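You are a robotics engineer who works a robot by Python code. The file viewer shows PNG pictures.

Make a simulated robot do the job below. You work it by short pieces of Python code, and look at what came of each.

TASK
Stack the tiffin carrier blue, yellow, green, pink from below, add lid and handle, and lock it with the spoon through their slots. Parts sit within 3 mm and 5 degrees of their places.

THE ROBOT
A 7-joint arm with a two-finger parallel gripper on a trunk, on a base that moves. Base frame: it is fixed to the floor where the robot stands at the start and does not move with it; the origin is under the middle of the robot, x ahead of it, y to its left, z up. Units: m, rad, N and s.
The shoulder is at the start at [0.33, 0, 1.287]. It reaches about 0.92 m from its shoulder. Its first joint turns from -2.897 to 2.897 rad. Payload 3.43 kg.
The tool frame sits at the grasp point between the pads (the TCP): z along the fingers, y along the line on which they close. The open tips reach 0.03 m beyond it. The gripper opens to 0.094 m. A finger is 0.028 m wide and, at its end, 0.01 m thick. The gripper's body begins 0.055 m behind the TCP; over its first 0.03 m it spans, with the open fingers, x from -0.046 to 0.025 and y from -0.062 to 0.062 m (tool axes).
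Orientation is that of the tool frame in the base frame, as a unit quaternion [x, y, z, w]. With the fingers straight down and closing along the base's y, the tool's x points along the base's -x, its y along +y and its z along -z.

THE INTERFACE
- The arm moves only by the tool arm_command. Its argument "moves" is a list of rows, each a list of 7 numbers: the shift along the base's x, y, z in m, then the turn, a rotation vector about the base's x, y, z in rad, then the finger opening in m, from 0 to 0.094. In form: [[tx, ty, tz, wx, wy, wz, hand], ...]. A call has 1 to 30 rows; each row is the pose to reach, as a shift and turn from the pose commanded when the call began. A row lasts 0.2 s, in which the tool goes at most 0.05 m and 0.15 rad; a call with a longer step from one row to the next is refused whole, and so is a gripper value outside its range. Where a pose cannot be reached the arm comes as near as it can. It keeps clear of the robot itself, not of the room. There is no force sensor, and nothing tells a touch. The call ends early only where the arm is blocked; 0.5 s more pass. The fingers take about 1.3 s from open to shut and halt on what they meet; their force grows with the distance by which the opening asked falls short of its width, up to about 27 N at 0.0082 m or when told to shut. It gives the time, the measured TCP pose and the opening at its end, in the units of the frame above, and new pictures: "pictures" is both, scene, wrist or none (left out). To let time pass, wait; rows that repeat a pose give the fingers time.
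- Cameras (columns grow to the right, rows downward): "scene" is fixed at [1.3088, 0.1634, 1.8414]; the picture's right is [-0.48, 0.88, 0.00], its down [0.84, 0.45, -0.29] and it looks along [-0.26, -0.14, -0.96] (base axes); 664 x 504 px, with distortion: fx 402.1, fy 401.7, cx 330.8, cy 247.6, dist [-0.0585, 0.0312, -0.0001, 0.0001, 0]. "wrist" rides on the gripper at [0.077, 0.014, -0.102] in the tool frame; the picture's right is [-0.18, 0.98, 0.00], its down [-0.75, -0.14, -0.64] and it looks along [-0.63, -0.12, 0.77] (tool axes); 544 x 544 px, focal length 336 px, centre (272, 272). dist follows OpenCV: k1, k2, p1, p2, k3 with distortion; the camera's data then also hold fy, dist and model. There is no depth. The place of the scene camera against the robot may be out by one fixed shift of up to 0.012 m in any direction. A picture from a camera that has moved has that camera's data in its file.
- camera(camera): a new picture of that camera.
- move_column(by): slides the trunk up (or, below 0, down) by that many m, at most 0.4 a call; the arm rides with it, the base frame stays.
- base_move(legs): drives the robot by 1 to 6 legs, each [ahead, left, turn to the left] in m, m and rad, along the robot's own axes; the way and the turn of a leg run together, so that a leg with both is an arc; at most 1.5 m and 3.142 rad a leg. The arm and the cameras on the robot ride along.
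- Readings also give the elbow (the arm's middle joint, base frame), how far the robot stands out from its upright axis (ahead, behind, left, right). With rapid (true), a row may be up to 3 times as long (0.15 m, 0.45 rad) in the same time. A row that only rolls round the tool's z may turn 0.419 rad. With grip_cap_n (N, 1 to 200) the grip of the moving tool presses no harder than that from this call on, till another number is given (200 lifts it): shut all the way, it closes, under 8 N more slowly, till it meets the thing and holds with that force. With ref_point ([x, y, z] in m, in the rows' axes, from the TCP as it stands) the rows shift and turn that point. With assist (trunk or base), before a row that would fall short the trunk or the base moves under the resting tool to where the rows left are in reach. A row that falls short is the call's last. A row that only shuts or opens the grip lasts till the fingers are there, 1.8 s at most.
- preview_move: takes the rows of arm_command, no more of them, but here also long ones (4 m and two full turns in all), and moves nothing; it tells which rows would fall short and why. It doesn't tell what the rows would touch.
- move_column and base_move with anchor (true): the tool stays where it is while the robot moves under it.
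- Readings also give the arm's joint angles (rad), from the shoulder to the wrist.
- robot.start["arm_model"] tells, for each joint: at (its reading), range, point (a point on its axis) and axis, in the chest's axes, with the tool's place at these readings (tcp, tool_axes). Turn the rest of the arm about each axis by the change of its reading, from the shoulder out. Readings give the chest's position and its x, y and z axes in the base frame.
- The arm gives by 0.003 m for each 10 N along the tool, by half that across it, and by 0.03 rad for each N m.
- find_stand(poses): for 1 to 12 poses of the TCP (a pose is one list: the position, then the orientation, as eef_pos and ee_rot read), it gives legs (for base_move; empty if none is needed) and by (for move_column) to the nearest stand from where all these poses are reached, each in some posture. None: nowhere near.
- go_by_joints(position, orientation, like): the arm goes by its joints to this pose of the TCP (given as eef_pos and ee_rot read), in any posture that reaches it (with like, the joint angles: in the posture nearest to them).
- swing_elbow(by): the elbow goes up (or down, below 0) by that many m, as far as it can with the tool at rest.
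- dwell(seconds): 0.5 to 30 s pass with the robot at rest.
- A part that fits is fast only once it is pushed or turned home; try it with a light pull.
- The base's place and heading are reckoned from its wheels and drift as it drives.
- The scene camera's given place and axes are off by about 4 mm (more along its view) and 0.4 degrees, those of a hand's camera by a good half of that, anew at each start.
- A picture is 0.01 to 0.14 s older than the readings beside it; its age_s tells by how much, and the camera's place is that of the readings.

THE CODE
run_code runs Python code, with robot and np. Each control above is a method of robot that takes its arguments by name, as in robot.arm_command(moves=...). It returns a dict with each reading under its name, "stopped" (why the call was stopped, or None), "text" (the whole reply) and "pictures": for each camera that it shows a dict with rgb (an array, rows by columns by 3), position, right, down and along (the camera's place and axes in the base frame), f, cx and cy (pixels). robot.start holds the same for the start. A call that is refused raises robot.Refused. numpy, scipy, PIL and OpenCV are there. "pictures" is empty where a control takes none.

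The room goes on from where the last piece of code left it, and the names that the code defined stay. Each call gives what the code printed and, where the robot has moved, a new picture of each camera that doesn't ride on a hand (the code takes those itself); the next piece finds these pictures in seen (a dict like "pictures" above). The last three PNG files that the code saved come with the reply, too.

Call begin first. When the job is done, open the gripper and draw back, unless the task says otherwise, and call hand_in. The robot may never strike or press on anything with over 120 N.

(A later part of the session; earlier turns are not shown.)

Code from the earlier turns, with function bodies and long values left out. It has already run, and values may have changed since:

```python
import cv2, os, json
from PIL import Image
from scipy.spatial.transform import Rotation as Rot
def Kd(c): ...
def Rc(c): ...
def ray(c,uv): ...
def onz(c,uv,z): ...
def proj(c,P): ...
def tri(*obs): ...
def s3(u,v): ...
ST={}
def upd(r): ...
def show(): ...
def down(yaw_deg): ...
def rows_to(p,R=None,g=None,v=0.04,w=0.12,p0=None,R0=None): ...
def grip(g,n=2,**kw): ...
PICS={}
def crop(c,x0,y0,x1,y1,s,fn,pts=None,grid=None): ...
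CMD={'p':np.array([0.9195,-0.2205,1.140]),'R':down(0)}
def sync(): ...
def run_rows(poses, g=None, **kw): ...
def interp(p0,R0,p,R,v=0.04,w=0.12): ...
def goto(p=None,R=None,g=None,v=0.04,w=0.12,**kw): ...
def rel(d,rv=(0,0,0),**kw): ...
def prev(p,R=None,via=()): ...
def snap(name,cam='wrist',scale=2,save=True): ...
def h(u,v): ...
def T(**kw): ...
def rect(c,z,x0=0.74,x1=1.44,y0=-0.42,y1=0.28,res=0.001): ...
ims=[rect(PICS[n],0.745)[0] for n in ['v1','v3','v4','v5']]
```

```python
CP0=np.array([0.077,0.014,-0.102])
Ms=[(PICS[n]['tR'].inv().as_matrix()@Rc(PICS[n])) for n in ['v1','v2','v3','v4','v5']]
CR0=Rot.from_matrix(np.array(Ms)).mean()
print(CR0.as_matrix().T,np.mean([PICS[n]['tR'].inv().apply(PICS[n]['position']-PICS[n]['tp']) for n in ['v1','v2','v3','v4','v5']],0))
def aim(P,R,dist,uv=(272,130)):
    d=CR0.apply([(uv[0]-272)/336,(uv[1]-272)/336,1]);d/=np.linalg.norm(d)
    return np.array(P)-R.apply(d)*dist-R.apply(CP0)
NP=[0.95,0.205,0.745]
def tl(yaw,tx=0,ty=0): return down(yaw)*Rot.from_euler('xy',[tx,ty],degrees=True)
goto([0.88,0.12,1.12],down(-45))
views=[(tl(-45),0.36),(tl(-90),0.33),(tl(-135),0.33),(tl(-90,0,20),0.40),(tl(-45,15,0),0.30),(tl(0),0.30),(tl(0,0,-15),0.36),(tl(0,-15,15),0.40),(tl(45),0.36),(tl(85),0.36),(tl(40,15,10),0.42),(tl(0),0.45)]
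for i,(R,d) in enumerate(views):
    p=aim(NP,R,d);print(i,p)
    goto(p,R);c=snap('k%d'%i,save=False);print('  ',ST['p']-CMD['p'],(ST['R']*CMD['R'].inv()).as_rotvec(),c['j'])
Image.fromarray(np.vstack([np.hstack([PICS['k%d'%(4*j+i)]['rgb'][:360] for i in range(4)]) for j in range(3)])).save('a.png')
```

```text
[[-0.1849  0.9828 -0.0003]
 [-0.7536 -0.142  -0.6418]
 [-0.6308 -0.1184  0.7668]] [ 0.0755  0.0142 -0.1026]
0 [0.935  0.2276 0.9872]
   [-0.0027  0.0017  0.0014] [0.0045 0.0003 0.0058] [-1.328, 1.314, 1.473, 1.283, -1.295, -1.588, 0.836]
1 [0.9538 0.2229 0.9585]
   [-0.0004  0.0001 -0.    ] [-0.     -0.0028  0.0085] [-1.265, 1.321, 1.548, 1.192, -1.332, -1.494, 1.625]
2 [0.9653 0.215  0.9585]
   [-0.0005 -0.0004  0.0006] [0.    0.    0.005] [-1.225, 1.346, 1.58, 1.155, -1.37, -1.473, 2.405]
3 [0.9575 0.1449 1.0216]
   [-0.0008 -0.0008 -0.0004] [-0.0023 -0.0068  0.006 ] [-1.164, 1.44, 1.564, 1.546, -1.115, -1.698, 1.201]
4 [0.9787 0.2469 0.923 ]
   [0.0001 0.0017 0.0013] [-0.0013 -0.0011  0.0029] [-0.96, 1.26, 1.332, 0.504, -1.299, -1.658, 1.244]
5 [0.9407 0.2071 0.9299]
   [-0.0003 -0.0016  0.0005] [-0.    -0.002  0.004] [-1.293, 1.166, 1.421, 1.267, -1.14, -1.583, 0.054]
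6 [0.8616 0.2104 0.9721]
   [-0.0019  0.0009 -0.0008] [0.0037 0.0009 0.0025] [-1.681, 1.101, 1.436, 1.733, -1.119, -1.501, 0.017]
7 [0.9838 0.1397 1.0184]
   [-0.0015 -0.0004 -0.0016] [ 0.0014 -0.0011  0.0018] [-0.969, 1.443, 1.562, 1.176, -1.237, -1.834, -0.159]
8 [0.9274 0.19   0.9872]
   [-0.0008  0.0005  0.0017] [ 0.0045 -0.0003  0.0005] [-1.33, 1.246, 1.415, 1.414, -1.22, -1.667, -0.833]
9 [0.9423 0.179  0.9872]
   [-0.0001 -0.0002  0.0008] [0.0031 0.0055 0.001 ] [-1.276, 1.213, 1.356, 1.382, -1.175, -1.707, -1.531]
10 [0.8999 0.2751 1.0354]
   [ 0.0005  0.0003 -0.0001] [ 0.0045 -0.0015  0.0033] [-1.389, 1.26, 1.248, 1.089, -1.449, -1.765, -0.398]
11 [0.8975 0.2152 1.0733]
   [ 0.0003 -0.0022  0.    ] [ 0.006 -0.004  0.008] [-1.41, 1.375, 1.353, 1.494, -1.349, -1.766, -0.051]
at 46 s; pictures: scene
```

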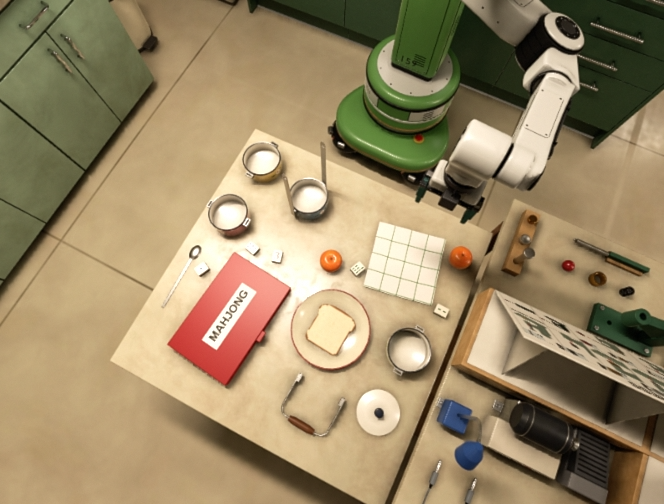

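View /workdir/runs/start0/a.png

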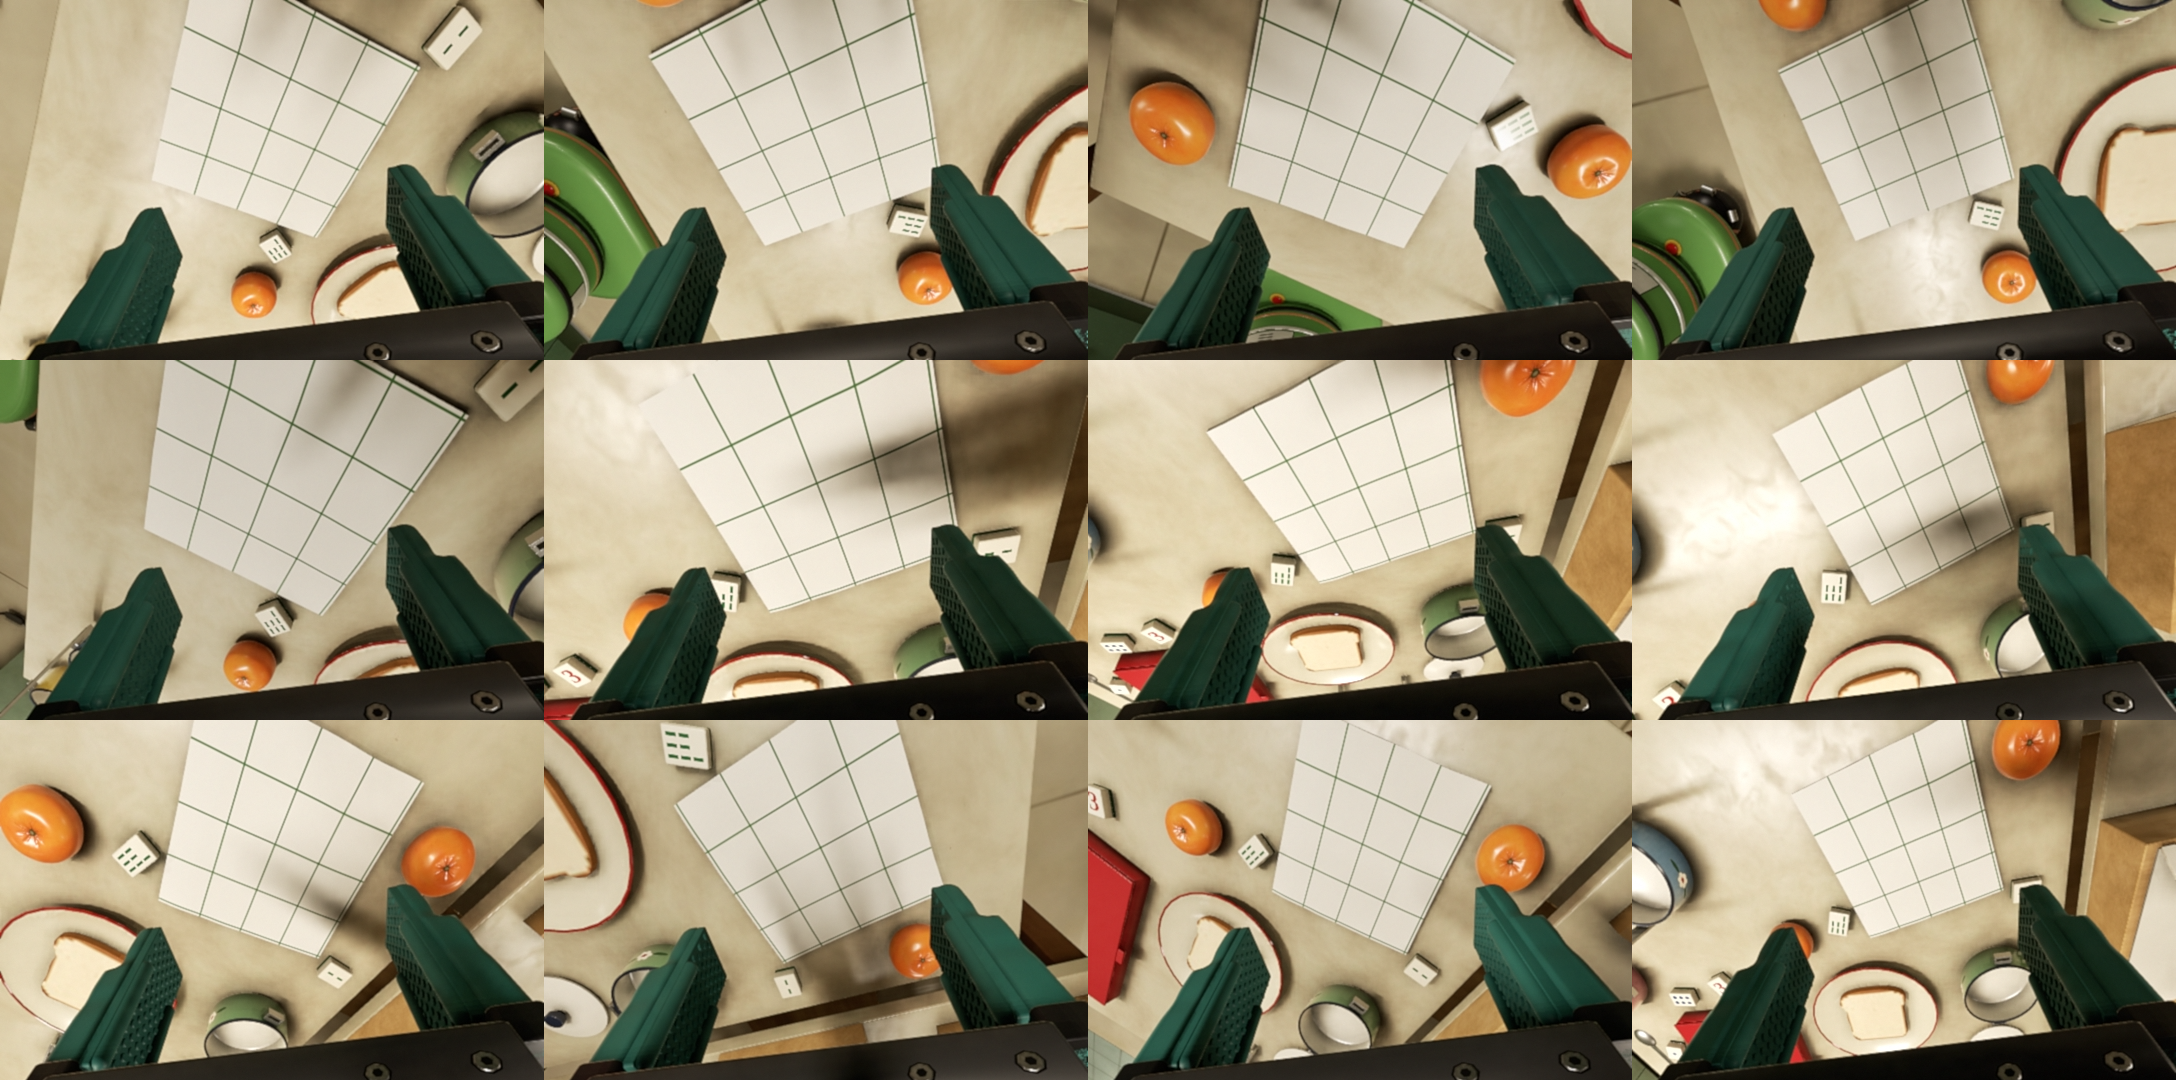

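```python
from scipy.optimize import least_squares
from scipy import ndimage as ndi
A=np.array([0.8716,0.0935]);B=np.array([0.8319,0.2838]);C=np.array([1.0226,0.3242])
e1=(C-B)/np.linalg.norm(C-B);e2=np.array([-e1[1],e1[0]])
def samp(c,P,ch=None):
    uv=proj(c,P.reshape(-1,3))
    im=c['rgb'].astype(np.float32); im=im.mean(2) if ch is None else im[...,ch]
    return ndi.map_coordinates(im,[uv[:,1],uv[:,0]],order=3,mode='nearest').reshape(P.shape[:-1]),uv
def cross(c,p):
    p=p.copy()
    for it in range(3):
        for a,b in ((e1,e2),(e2,e1)):
            s=np.arange(-0.006,0.00601,0.0001);t=np.r_[np.arange(-0.014,-0.003,0.001),np.arange(0.004,0.0141,0.001)]
            P=p+s[:,None,None]*a+t[None,:,None]*b;P=np.concatenate([P,np.full(P.shape[:2]+(1,),0.746)],-1)
            I,uv=samp(c,P,0)
            if uv[:,1].min()<1 or uv[:,0].min()<1 or uv[:,0].max()>542: return None
            pr=I.mean(1);pr=np.polyval(np.polyfit(s,pr,1),s)-pr
            k=pr.argmax();w=np.clip(pr-pr[k]*0.4,0,None)*(abs(s-s[k])<0.002)
            p=p+a*(w@s/w.sum())
    return p
names=['k%d'%i for i in range(12)]
obs=[]
for n in names:
    c=PICS[n];out=[]
    for i in range(1,4):
        for j in range(1,4):
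            p=A+e1*0.0480*i+e2*0.0480*j
            q=cross(c,p)
            if q is not None: obs.append((n,(i-1)*3+j-1,proj(c,[*q,0.746])[0]));out.append((q-p)*1000)
    print(n,len(out),np.round(np.mean(out,0),1),np.round(np.std(out,0),1))
```

```text
k0 9 [ 0.6 -0.6] [1.6 0.8]
k1 9 [ 2.  -1.9] [1.7 0.8]
k2 9 [ 2.4 -2.9] [1.7 0.8]
k3 9 [ 1.9 -2. ] [1.6 0.7]
k4 8 [ 1.  -0.9] [1.6 0.9]
k5 8 [ 0.8 -0.5] [1.7 0.8]
k6 9 [0.4 0.3] [1.6 0.7]
k7 9 [ 1.1 -1.5] [1.6 0.7]
k8 9 [-2.5 -2.3] [1.5 0.6]
k9 9 [ 0.5 -3.2] [1.6 0.7]
k10 9 [-0.2 -2.6] [1.6 0.7]
k11 9 [-0.3 -1.6] [1.6 0.7]
at 46 s; pictures: none, as the robot has not moved
```

```python
G0=np.array([[*(A+e1*0.048*i+e2*0.048*j),0.746] for i in range(1,4) for j in range(1,4)])
def pj(cp,cR,P,f=335.9):
    q=cR.inv().apply(P-cp);return q[...,:2]/q[...,2:]*f+271.5+0.5*0
def BA(mode,sp=0.001,sr=0.003,c0=272.,fitf=False):
    def base(c):
        if mode=='meas': return c['tp'],c['tR']
        if mode=='cmd': return c['cp'],c['cR']
        if mode=='cam':
            R=Rot.from_matrix(Rc(c))*CR0.inv();return c['position']-R.apply(CP0),R
    def res(x):
        dp,dr,f=x[:3],x[3:6],335.9+x[6];g=x[7:13];v=x[13:].reshape(-1,6)
        ca,sa=np.cos(g[3]),np.sin(g[3]);E1=np.array([ca,sa,0]);E2=np.array([-sa,ca,0])
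        G=np.array([g[:3]+E1*g[4]*i+E2*g[5]*j for i in (-1,0,1) for j in (-1,0,1)])
        out=[]
        for k,n in enumerate(names):
            p,R=base(PICS[n]);p=p+v[k,:3];R=Rot.from_rotvec(v[k,3:])*R
            cp=p+R.apply(CP0+dp);cR=R*CR0*Rot.from_rotvec(dr)
            idx=[o[1] for o in obs if o[0]==n];uv=np.array([o[2] for o in obs if o[0]==n])
            q=cR.inv().apply(G[idx]-cp)
            out.append(((q[:,:2]/q[:,2:]*f+c0)-uv).ravel()/0.1)
        return np.r_[np.concatenate(out),v[:,:3].ravel()/sp,v[:,3:].ravel()/sr,dp/0.003,dr/0.005,x[6]/(3 if fitf else 0.01)]
    x0=np.r_[np.zeros(7),G0[4],np.arctan2(e1[1],e1[0]),.048,.048,np.zeros(6*len(names))]
    s=least_squares(res,x0,x_scale='jac');x=s.x;v=x[13:].reshape(-1,6)
    cov=np.linalg.inv(s.jac.T@s.jac);sd=np.sqrt(np.diag(cov))
    print(mode,'cost',2*s.cost,'pix rms',np.std(s.fun[:2*len(obs)])*.1,'dp',x[:3],sd[:3],'dr',x[3:6],sd[3:6],'df',x[6],'g',x[7:13],'\n  vstd',v.std(0))
    return x
for m in ['meas','cmd','cam']:
    x=BA(m)
    if m=='cmd': print(x[13:].reshape(-1,6))
x=BA('cmd',fitf=True)
```

```text
meas cost 1476.8148661599043 pix rms 0.2511302261852076 dp [-0.002  -0.0013  0.0002] [0.0007 0.0006 0.0021] dr [0.001  0.0008 0.0057] [0.0012 0.0027 0.0031] df -0.0004642402045102116 g [0.947  0.2055 0.7456 0.2002 0.0499 0.0486] 
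  vstd [0.001  0.0008 0.0008 0.0056 0.0027 0.0013]
cmd cost 1507.449292636851 pix rms 0.25195642901509613 dp [-0.0012 -0.0016 -0.0032] [0.0007 0.0006 0.0021] dr [0.     0.0028 0.0067] [0.0012 0.0027 0.0031] df -0.00046427632368505745 g [0.9476 0.2052 0.7474 0.1968 0.0502 0.0488] 
  vstd [0.001  0.001  0.0009 0.0055 0.0034 0.0026]
[[-0.0028  0.0011  0.0003  0.0071 -0.006   0.0035]
 [-0.0004 -0.0015  0.0003  0.0108 -0.0093  0.0047]
 [ 0.0007 -0.0014  0.001   0.0139 -0.0051  0.0001]
 [ 0.0008 -0.0006  0.0003  0.0059 -0.0045  0.0011]
 [ 0.0002 -0.0001  0.0017  0.0058 -0.0072  0.0004]
 [-0.0004 -0.0003 -0.0007 -0.0032 -0.0095 -0.0022]
 [-0.0005  0.0023 -0.0023 -0.0018 -0.0051 -0.0025]
 [-0.      0.     -0.0003 -0.      0.0014  0.0009]
 [ 0.0006  0.0008  0.0004 -0.0027 -0.0072 -0.0032]
 [ 0.0017  0.0004 -0.     -0.0014 -0.0009 -0.0042]
 [ 0.0004 -0.0002 -0.0004  0.     -0.0108 -0.0003]
 [-0.0003 -0.0006 -0.0004 -0.0021 -0.0073  0.0026]]
cam cost 1488.0238435401122 pix rms 0.2518084332167185 dp [-0.0019 -0.0016 -0.0007] [0.0007 0.0006 0.0021] dr [0.0013 0.0001 0.0067] [0.0012 0.0027 0.0031] df -0.0004667503392659547 g [0.9483 0.2057 0.7467 0.1991 0.05   0.0486] 
  vstd [0.0008 0.0005 0.0007 0.006  0.0032 0.0013]
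cmd cost 1502.858249686149 pix rms 0.2513561696568027 dp [-0.0012 -0.0016 -0.0032] [0.0007 0.0006 0.0021] dr [-0.0011  0.0028  0.0068] [0.0013 0.0027 0.0031] df -0.9853670258766307 g [0.9476 0.2052 0.7474 0.1968 0.0503 0.0489] 
  vstd [0.001  0.001  0.0009 0.0055 0.0034 0.0026]
at 46 s; pictures: none, as the robot has not moved
```

```python
def base(c,mode):
    if mode=='meas': return c['tp'],c['tR']
    if mode=='cmd': return c['cp'],c['cR']
    if mode=='cam':
        R=Rot.from_matrix(Rc(c))*CR0.inv();return c['position']-R.apply(CP0),R
def BA(mode,sp=0.001,sr=0.003,c0=272.,fitf=False):
    def res(x):
        dp,dr,f=x[:3],x[3:6],335.9+x[6];G=x[7:34].reshape(9,3);v=x[34:].reshape(-1,6)
        out=[]
        for k,n in enumerate(names):
            p,R=base(PICS[n],mode);p=p+v[k,:3];R=Rot.from_rotvec(v[k,3:])*R
            cp=p+R.apply(CP0+dp);cR=R*CR0*Rot.from_rotvec(dr)
            idx=[o[1] for o in obs if o[0]==n];uv=np.array([o[2] for o in obs if o[0]==n])
            q=cR.inv().apply(G[idx]-cp)
            out.append(((q[:,:2]/q[:,2:]*f+c0)-uv).ravel()/0.1)
        return np.r_[np.concatenate(out),v[:,:3].ravel()/sp,v[:,3:].ravel()/sr,dp/0.003,dr/0.005,x[6]/(3 if fitf else 0.01)]
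    x0=np.r_[np.zeros(7),G0.ravel(),np.zeros(6*len(names))]
    s=least_squares(res,x0,x_scale='jac');x=s.x;v=x[34:].reshape(-1,6)
    cov=np.linalg.inv(s.jac.T@s.jac);sd=np.sqrt(np.diag(cov))
    print(mode,'cost',2*s.cost,'pix rms',np.std(s.fun[:2*len(obs)])*.1,'dp',x[:3],sd[:3],'dr',x[3:6],sd[3:6],'df',x[6],'\n  vstd',v.std(0))
    return x
X={}
for m in ['meas','cmd','cam']:
    X[m]=x=BA(m)
    print(x[34:].reshape(-1,6)*1000)
print(x[7:34].reshape(9,3))
x=BA('cam',fitf=True)
```

```text
meas cost 17.33291383918897 pix rms 0.019790577983005948 dp [-0.002  -0.0014  0.0015] [0.0008 0.0007 0.0021] dr [ 0.0019  0.0011 -0.0001] [0.0015 0.0028 0.0032] df 9.249915576528686e-05 
  vstd [0.0003 0.0004 0.0005 0.0006 0.0006 0.0009]
[[ 0.1706 -0.2508 -0.7247 -0.5886 -0.8718  0.4037]
 [-0.2879 -0.481  -0.0151 -0.6981 -0.3168 -0.6569]
 [-0.0722  0.4679  0.0003 -0.4062  0.75   -0.0811]
 [ 0.0018  0.0524  0.5609  1.0365  0.3497 -1.6133]
 [ 0.3193 -0.5951 -0.2958  0.4168  0.6155  0.7074]
 [-0.638   1.0316  0.1622  0.8984  0.2329 -1.2468]
 [ 0.2317  0.1309  0.1401  0.5855 -0.4472  0.7723]
 [ 0.2302  0.0866  0.9674  0.772   0.0474  1.3813]
 [ 0.3786 -0.4494 -0.6353 -0.5716 -0.9235  1.1759]
 [-0.0157  0.0931 -0.3747 -0.1186 -0.6195  0.0112]
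 [ 0.0535  0.123   0.3803 -0.5534  0.7508 -0.1669]
 [-0.3719 -0.2092 -0.1657 -0.3078  0.7167 -0.6401]]
cmd cost 34.80891082114336 pix rms 0.021572508103728297 dp [-0.0011 -0.0015 -0.0019] [0.0008 0.0007 0.0021] dr [0.0003 0.0029 0.0002] [0.0015 0.0027 0.0032] df 0.00011841240010471786 
  vstd [0.0007 0.0007 0.0004 0.0013 0.0015 0.0019]
[[-1.563   1.3762  0.2634  2.4039  2.0421  2.0439]
 [ 0.1391 -0.7917 -0.5271 -0.6535 -1.4302  3.6128]
 [-0.1658 -0.1582  0.0564 -0.6302  0.4473  0.9487]
 [ 0.5026 -0.4285  0.0983 -0.464  -1.8706  0.9374]
 [ 0.8148  0.039   0.5883 -1.0497  0.6912 -0.6584]
 [-0.0974 -0.7167  0.1607 -1.9536 -0.4894 -1.215 ]
 [-0.461   1.1529 -0.8365  2.2666  1.8231 -0.7785]
 [-0.9087  0.0855 -0.5576 -0.6519  1.8783  0.283 ]
 [ 0.2199  0.0644  0.6978  0.9141 -1.1647 -2.0618]
 [-0.2009  0.0164  0.0704 -0.0874  1.505  -3.0567]
 [ 1.1856  0.223   0.1236  0.2113 -1.5859 -0.8993]
 [ 0.5347 -0.8623 -0.1377 -0.9368 -1.8661  2.6847]]
cam cost 16.439719127755687 pix rms 0.01892730660820258 dp [-0.0018 -0.0017  0.0006] [0.0008 0.0007 0.0021] dr [0.002  0.0003 0.0004] [0.0015 0.0028 0.0032] df 8.53751806159217e-05 
  vstd [0.0005 0.0004 0.0003 0.0006 0.001  0.0006]
[[ 0.3702 -0.2762 -0.0349 -0.0961 -0.8857  0.5443]
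 [-0.0198  0.2076 -0.1437  0.4245 -0.3666  0.2454]
 [-0.0454  0.1946  0.0056 -0.1207 -0.0211 -0.7532]
 [ 0.158   0.14    0.276   1.0511 -0.1028  0.1791]
 [ 0.2737 -0.086  -0.3395  0.0426  0.1522 -0.9507]
 [-0.4831 -0.52   -0.3785 -0.6435  0.702   0.6273]
 [-0.2147 -1.0078 -0.1307 -1.3808  0.0248 -0.4487]
 [-0.4842  0.4319  0.1464  0.3983  1.4688  1.2521]
 [ 1.1208  0.0475  0.6266  0.5452 -2.3916 -0.1255]
 [-0.7814  0.1022  0.0125  0.1749  1.3189 -0.9533]
 [-0.045   0.4677  0.0801  0.4483  0.9398 -0.0683]
 [ 0.1508  0.2986 -0.1199  0.5654 -0.9979  0.1404]]
[[0.9075 0.1467 0.7469]
 [0.8975 0.1948 0.7466]
 [0.8882 0.2425 0.7466]
 [0.9562 0.1575 0.7466]
 [0.9464 0.2052 0.7462]
 [0.9369 0.2522 0.7463]
 [1.0048 0.168  0.7467]
 [0.9952 0.2154 0.7463]
 [0.9854 0.2623 0.7464]]
cam cost 16.207047067250908 pix rms 0.018567232119444475 dp [-0.0019 -0.0017  0.0006] [0.0008 0.0007 0.0021] dr [0.0023 0.0003 0.0004] [0.0016 0.0028 0.0032] df 0.27279895527061926 
  vstd [0.0005 0.0004 0.0003 0.0006 0.001  0.0006]
at 46 s; pictures: none, as the robot has not moved
```

```python
W=[c for c in PICS.values()]
off=np.array([c['tR'].inv().apply(c['position']-c['tp']) for c in W]);CPr=off.mean(0);print(CPr,off.std(0))
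CRr=Rot.from_matrix(np.array([c['tR'].inv().as_matrix()@Rc(c) for c in W])).mean();print((CR0.inv()*CRr).as_rotvec())
_base=base
def base(c,mode):
    if mode!='avg': return _base(c,mode)
    raw=c.get('raw',c)
    R2=Rot.from_matrix(Rc(raw))*CRr.inv()
    R=Rot.concatenate([R2,c['tR']]).mean()
    p=0.5*(c['tp']+raw['position']-R.apply(CPr))
    return p,R
x=BA('avg',sp=0.0004,sr=0.001)
CP=CP0+x[:3];CR=CR0*Rot.from_rotvec(x[3:6]);print(CP);GRID=x[7:34].reshape(9,3);print(GRID.mean(0))
def fix(c):
    if 'raw' not in c: c['raw']={k:c[k] for k in ['position','right','down','along']}
    p,R=base(c,'avg');c['P']=p;c['R']=R
    M=(R*CR).as_matrix();c['position']=p+R.apply(CP);c['right'],c['down'],c['along']=M.T
    return c
for c in PICS.values(): fix(c)
_snap=snap
def snap(name,**kw): return fix(_snap(name,**kw))
def toolcam(c):
    M=CR.as_matrix();return dict(rgb=c['rgb'],position=CP,right=M[:,0],down=M[:,1],along=M[:,2],f=c['f'],cx=c['cx'],cy=c['cy'])
print('near tip',T(v1=(572,250),v3=(709,333),v4=(735,398),v5=(428,329)))
print('far tip',T(v1=(531,539),v3=(490,559),v4=(400,439),v5=(633,555)))
print('near slot',T(v1=(571,230),v3=(697,310),v4=(732,372),v5=(437,305)))
print('far slot',T(v1=(531,510),v3=(492,527),v4=(403,412),v5=(631,525)))
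tc=toolcam(PICS['v4'])
pts=proj(tc,np.array([[x_,y_,z_] for x_ in np.linspace(-.014,.014,8) for y_ in (-.047,.047) for z_ in (0.03,0.0)]))
crop('v4',100,140,480,360,4,'a.png',pts,20)
goto([0.88,0.1,1.12],down(0))
```

```text
[ 0.0762  0.0145 -0.1026] [0.001  0.0011 0.0008]
[-0.0003  0.0002 -0.    ]
avg cost 31.39768793481045 pix rms 0.021961136250348054 dp [-0.0026 -0.0014  0.0018] [0.0005 0.0005 0.0012] dr [ 0.0021  0.0012 -0.0002] [0.001  0.0022 0.0027] df 9.429646877641312e-05 
  vstd [0.0003 0.0002 0.0002 0.0003 0.0005 0.0004]
[ 0.0744  0.0126 -0.1002]
[0.9458 0.2049 0.7455]
near tip (array([ 0.8557, -0.1006,  1.0077]), [array([ 0.3, -0.8]), array([-2.8,  0.3]), array([2.2, 0.6]), array([1.5, 0.1])])
far tip (array([ 0.9717, -0.1382,  1.0085]), [array([-0.4, -1.7]), array([ 0.4, -0.2]), array([-0.7,  0.8]), array([0.6, 1.2])])
near slot (array([ 0.8547, -0.1002,  0.9886]), [array([ 0.2, -0.7]), array([-0.7, -0.5]), array([-0.7,  1.2]), array([-0.6,  0. ])])
far slot (array([ 0.9737, -0.1385,  0.9857]), [array([ 0.1, -0.8]), array([-0. ,  0.4]), array([ 0.1, -0.3]), array([0.4, 0.6])])
at 48 s; pictures: scene, a.png
```

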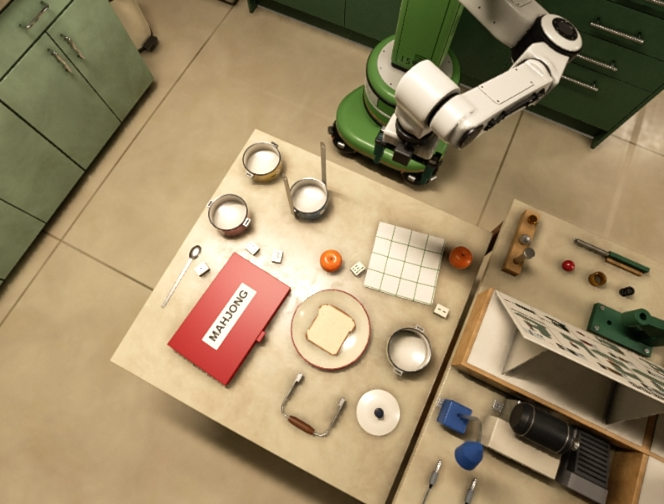

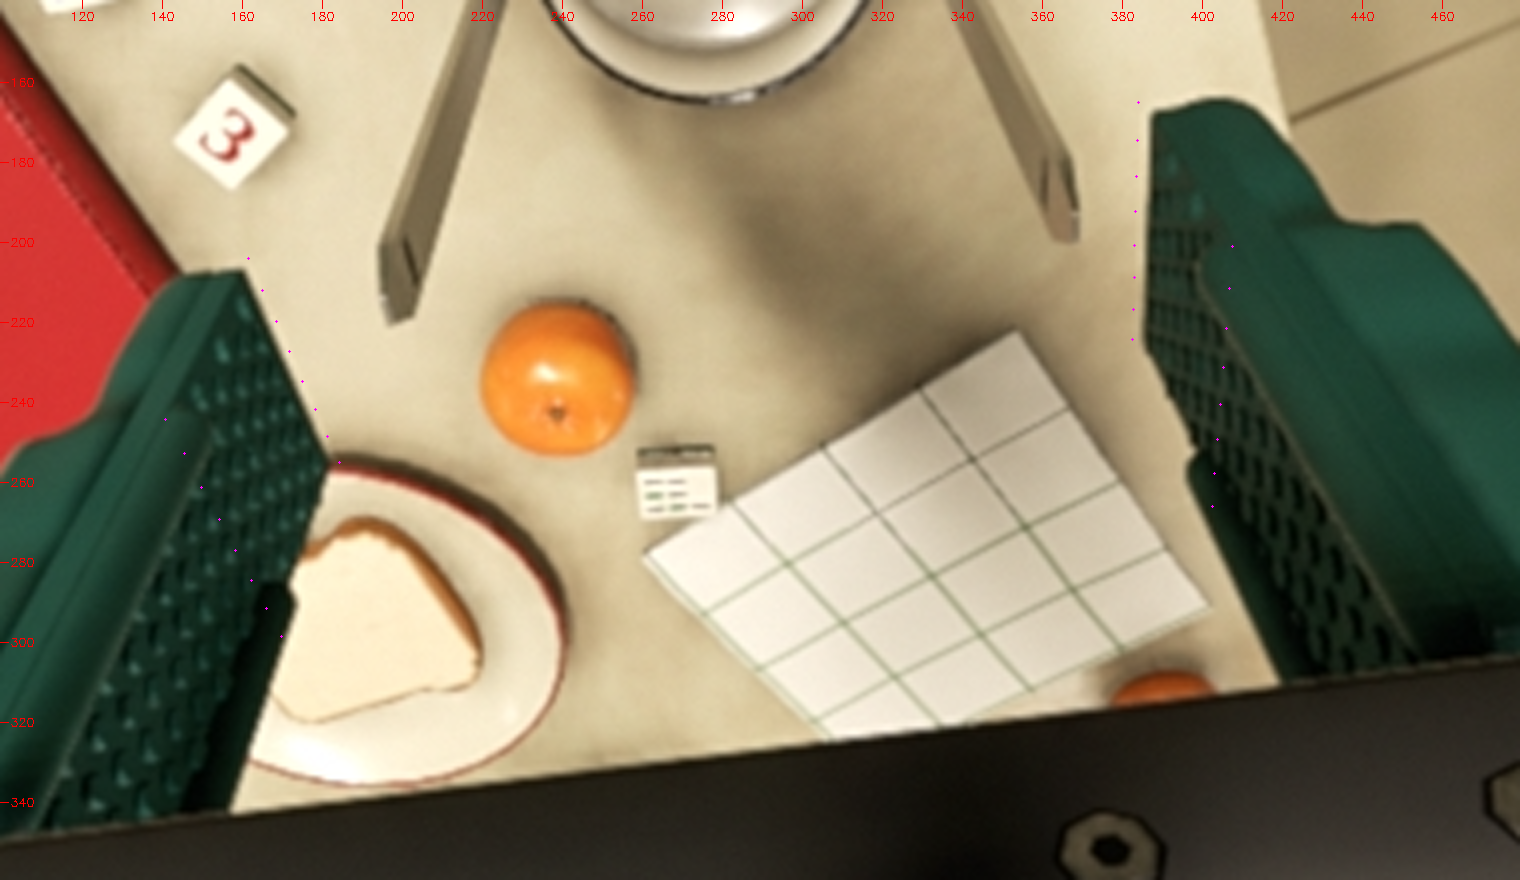

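```python
def Rzx(z,x):
    z=np.array(z,float);z/=np.linalg.norm(z);x=np.array(x,float);x-=z*(x@z);x/=np.linalg.norm(x)
    return Rot.from_matrix(np.array([x,np.cross(z,x),z]).T)
goto([0.95,0.0,1.25],down(0))
Ra=Rzx([0.55,-0.83,0],[0,0,-1])
prev([1.05,-0.10,1.35],Ra)
Rb=Rzx([0.55,-0.83,0],[-0.83,-0.55,0])
prev([1.05,-0.10,1.35],Rb)
```

```text
err [-0.0397  0.0554 -0.0764] [ 0.006 -0.002  0.008]
every row is in reach
every row is in reach
at 48 s; pictures: scene
```

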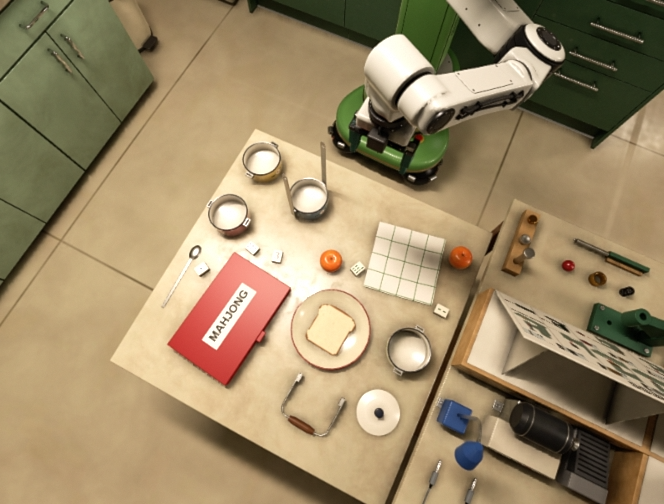

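```python
print(ST['r']['text']);print(ST['r'].keys())
```

```text
clock: 48.4
eef_pos: [0.9103, 0.0554, 1.1736]
ee_rot: [-0.004, 1.0, 0.003, 0.001]
width: 0.0939
joint angles: [-1.168, 1.44, 1.173, 1.712, -1.482, -1.983, -0.51]
elbow: [0.6562, 0.2255, 1.2513]
out of reach, approached as far as the arm can: row 3 (row 3: the arm would meet the robot's body; short by 0.032 m and 0.0 rad)
joints allow a turn about the tool's z of: [0.0, -2.443]
trunk travel left (down, up): [-0.482, 0.128]
robot x, y, heading: [0.1479, -0.1004, -0.004]
stands out: [0.844, 0.45, 0.404, 0.348]
chest position: [0.4787, -0.0998, 1.2857]
chest axes: [[1.0, -0.0045, -0.0002], [0.0045, 1.0, -0.0002], [0.0002, 0.0002, 1.0]]
dict_keys(['stopped', 'text', 'clock', 'eef_pos', 'ee_rot', 'width', 'joint angles', 'elbow', 'out of reach, approached as far as the arm can', "joints allow a turn about the tool's z of", 'trunk travel left (down, up)', 'robot x, y, heading', 'stands out', 'chest position', 'chest axes', 'pictures'])
at 48 s; pictures: none, as the robot has not moved
```

```python
sync()
def mkrows(ch,g): return [[float(x) for x in list(p-CMD['p'])+list((R*CMD['R'].inv()).as_rotvec())+[g]] for p,R in ch]
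def run_rows(poses,g=None,check=True,**kw):
    g=ST['g'] if g is None else g
    for i in range(0,len(poses),30):
        ch=poses[i:i+30];rows=mkrows(ch,g)
        if check:
            t=robot.preview_move(moves=rows)['text']
            if 'every row is in reach' not in t: print(t); raise RuntimeError('preview')
        ST['g']=g
        r=upd(robot.arm_command(moves=rows,**kw))
        if r.get('stopped') or any('out of reach' in k for k in r):
            print(r['text']); sync(); raise RuntimeError('stopped')
        CMD['p'],CMD['R']=np.array(ch[-1][0],float),ch[-1][1]
    e=ST['p']-CMD['p']; er=(ST['R']*CMD['R'].inv()).as_rotvec()
    if np.linalg.norm(e)>0.004 or np.linalg.norm(er)>0.015: print('err',e,er)
    return r
goto([1.05,-0.10,1.35],Ra);show()
c=_snap('sa',cam='scene',save=False)
def hand_overlay(c,fn):
    P=[];
    for z in np.arange(-0.25,0.04,0.01):
        P.append([0,0,z])
    for z in (-0.055,-0.1,-0.15,-0.2):
        for t in np.arange(-0.1,0.101,0.01): P.append([t,0,z]);P.append([0,t,z])
    uv=proj(c,ST['p']+ST['R'].apply(np.array(P)));m=proj(c,ST['p']+ST['R'].apply([0,0,-0.1]))[0].astype(int)
    x0,y0=max(0,m[0]-140),max(0,m[1]-140)
    crop(c,x0,y0,x0+280,y0+280,4,fn,uv)
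hand_overlay(c,'a.png')
goto([1.05,-0.10,1.35],Rb);show()
c=_snap('sb',cam='scene',save=False);hand_overlay(c,'b.png')
```

```text
t 52.8 p [ 1.0495 -0.0989  1.3509] q [ 0.3369  0.6218 -0.3329  0.6238] w 0.0939 
 j [-0.805, 0.979, 0.639, 1.609, -1.758, -1.058, 0.67] elbow [0.7217, 0.1136, 1.106] base [0.1479, -0.1005, -0.004] chest [0.4784, -0.1014, 1.2873]
t 56.6 p [ 1.0507 -0.0997  1.3495] q [ 0.203  -0.6769  0.6769 -0.206 ] w 0.0939 
 j [-0.88, 1.023, 0.766, 1.616, -1.841, -0.963, -0.881] elbow [0.7089, 0.1345, 1.1163] base [0.1479, -0.1005, -0.004] chest [0.4785, -0.1014, 1.2871]
at 57 s; pictures: scene, a.png, b.png
```

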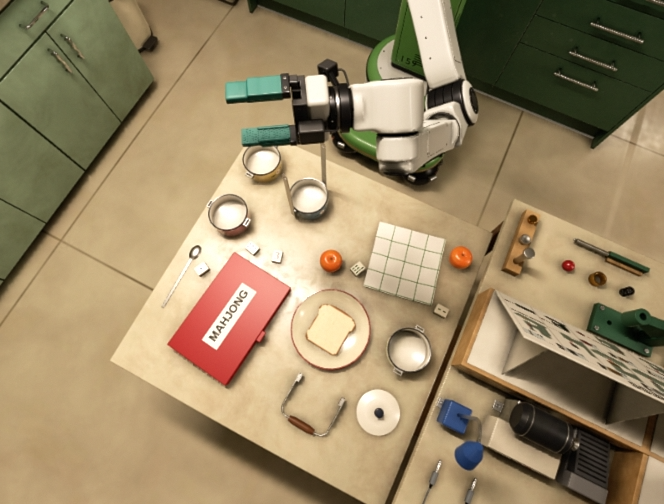

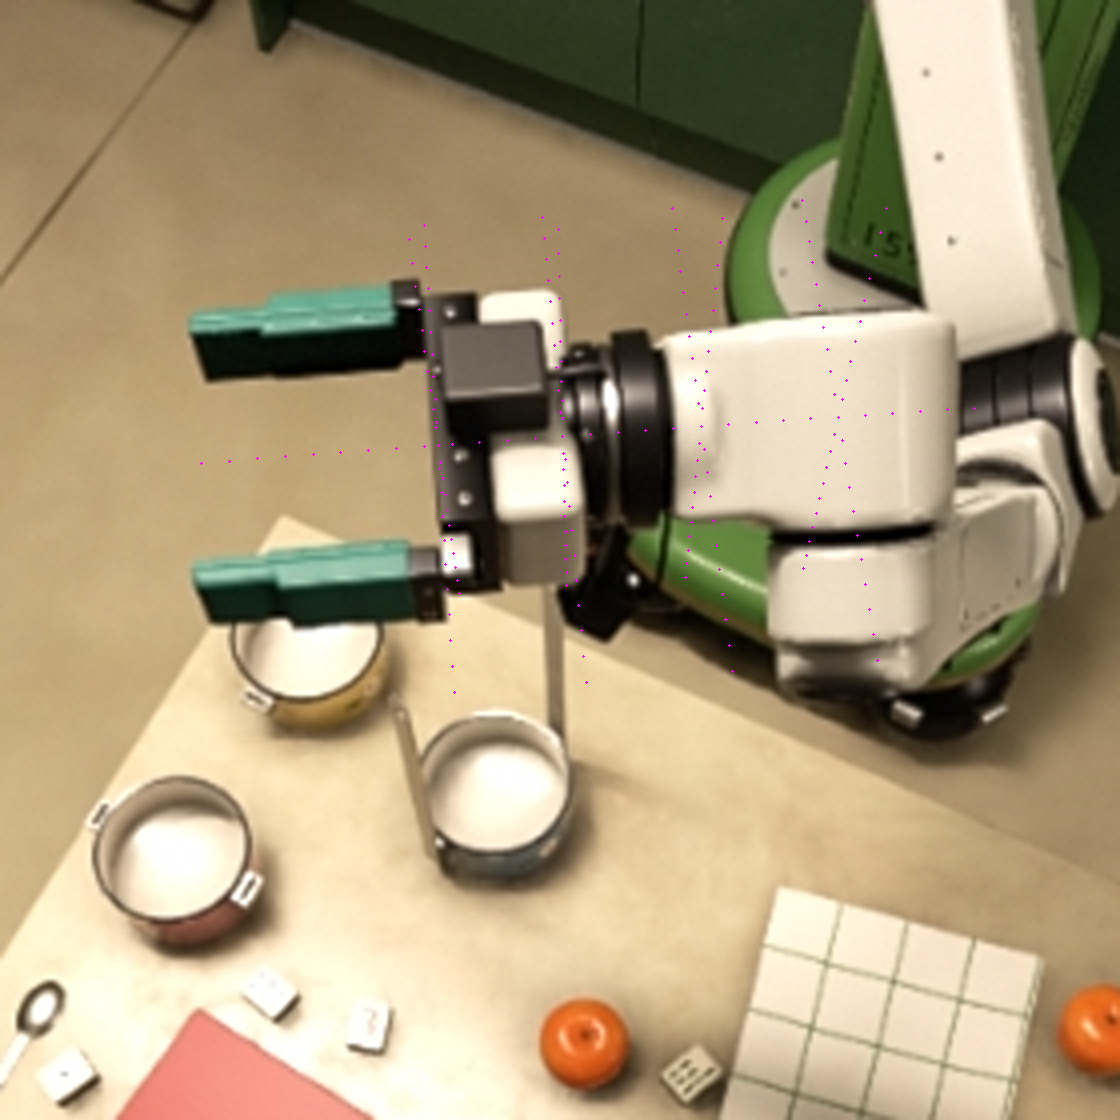

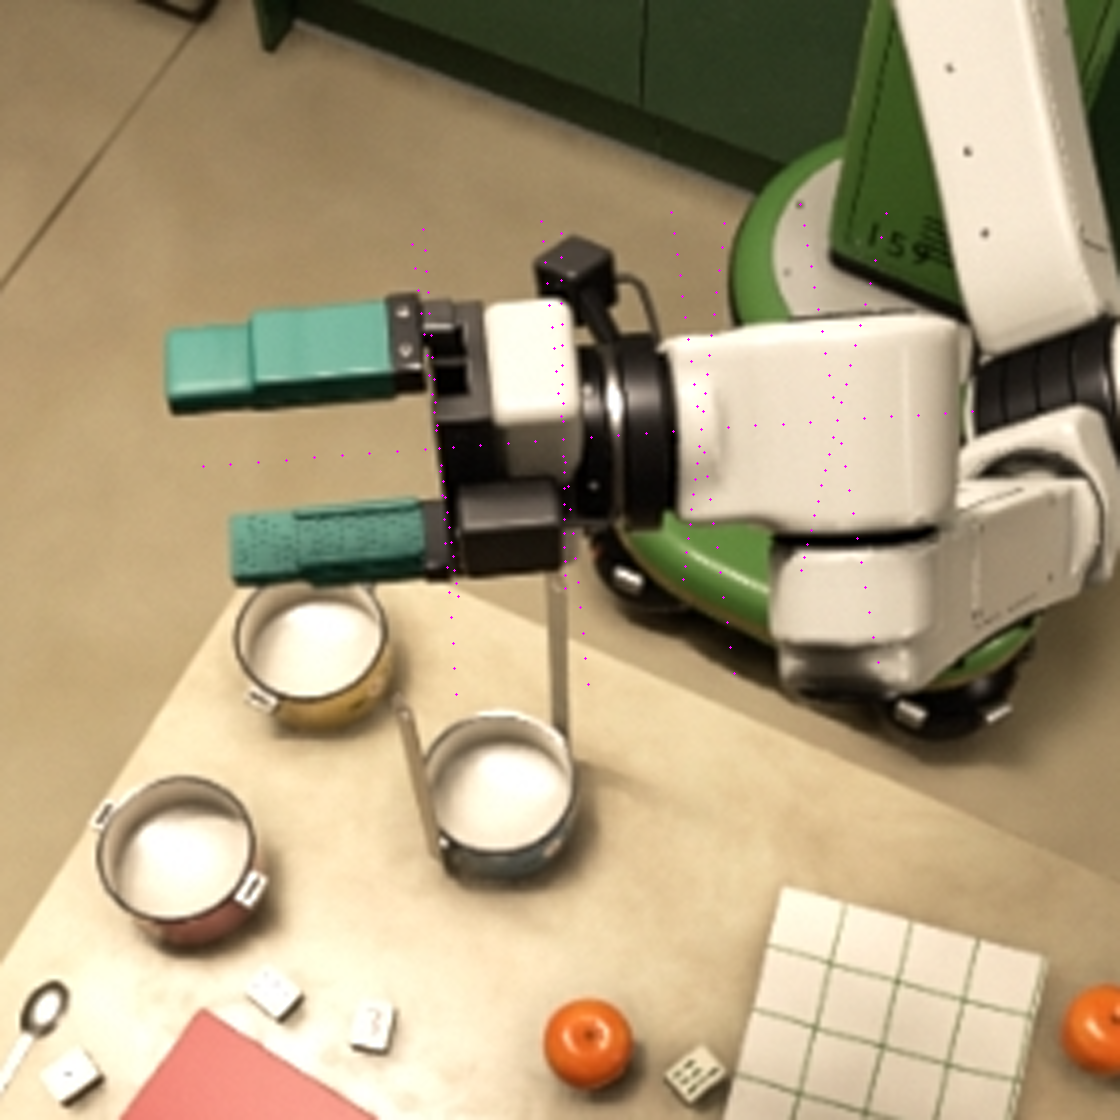

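```python
goto([0.95,-0.22,1.15],down(0))
YC=np.array([0.878,-0.298,0.795])
goto([0.88,-0.28,1.05],down(0))
for i,(R,d,uv) in enumerate([(down(-5),0.24,(272,140)),(down(-60),0.24,(272,140)),(down(60),0.24,(272,140))]):
    p=aim(YC,R,d,uv);print(p)
    goto(p,R);snap('y%d'%i)
show()
```

```text
[ 0.8802 -0.2982  0.9206]
[ 0.8791 -0.2999  0.9206]
[ 0.8791 -0.2961  0.9206]
t 71.4 p [ 0.8793 -0.294   0.9219] q [-0.5    0.866 -0.001 -0.001] w 0.0939 
 j [-0.499, 1.127, 1.604, 1.696, -1.129, -1.593, -2.248] elbow [0.792, 0.0256, 1.1387] base [0.1479, -0.1005, -0.004] chest [0.4786, -0.1011, 1.295]
at 71 s; pictures: scene, y0.png, y1.png, y2.png
```

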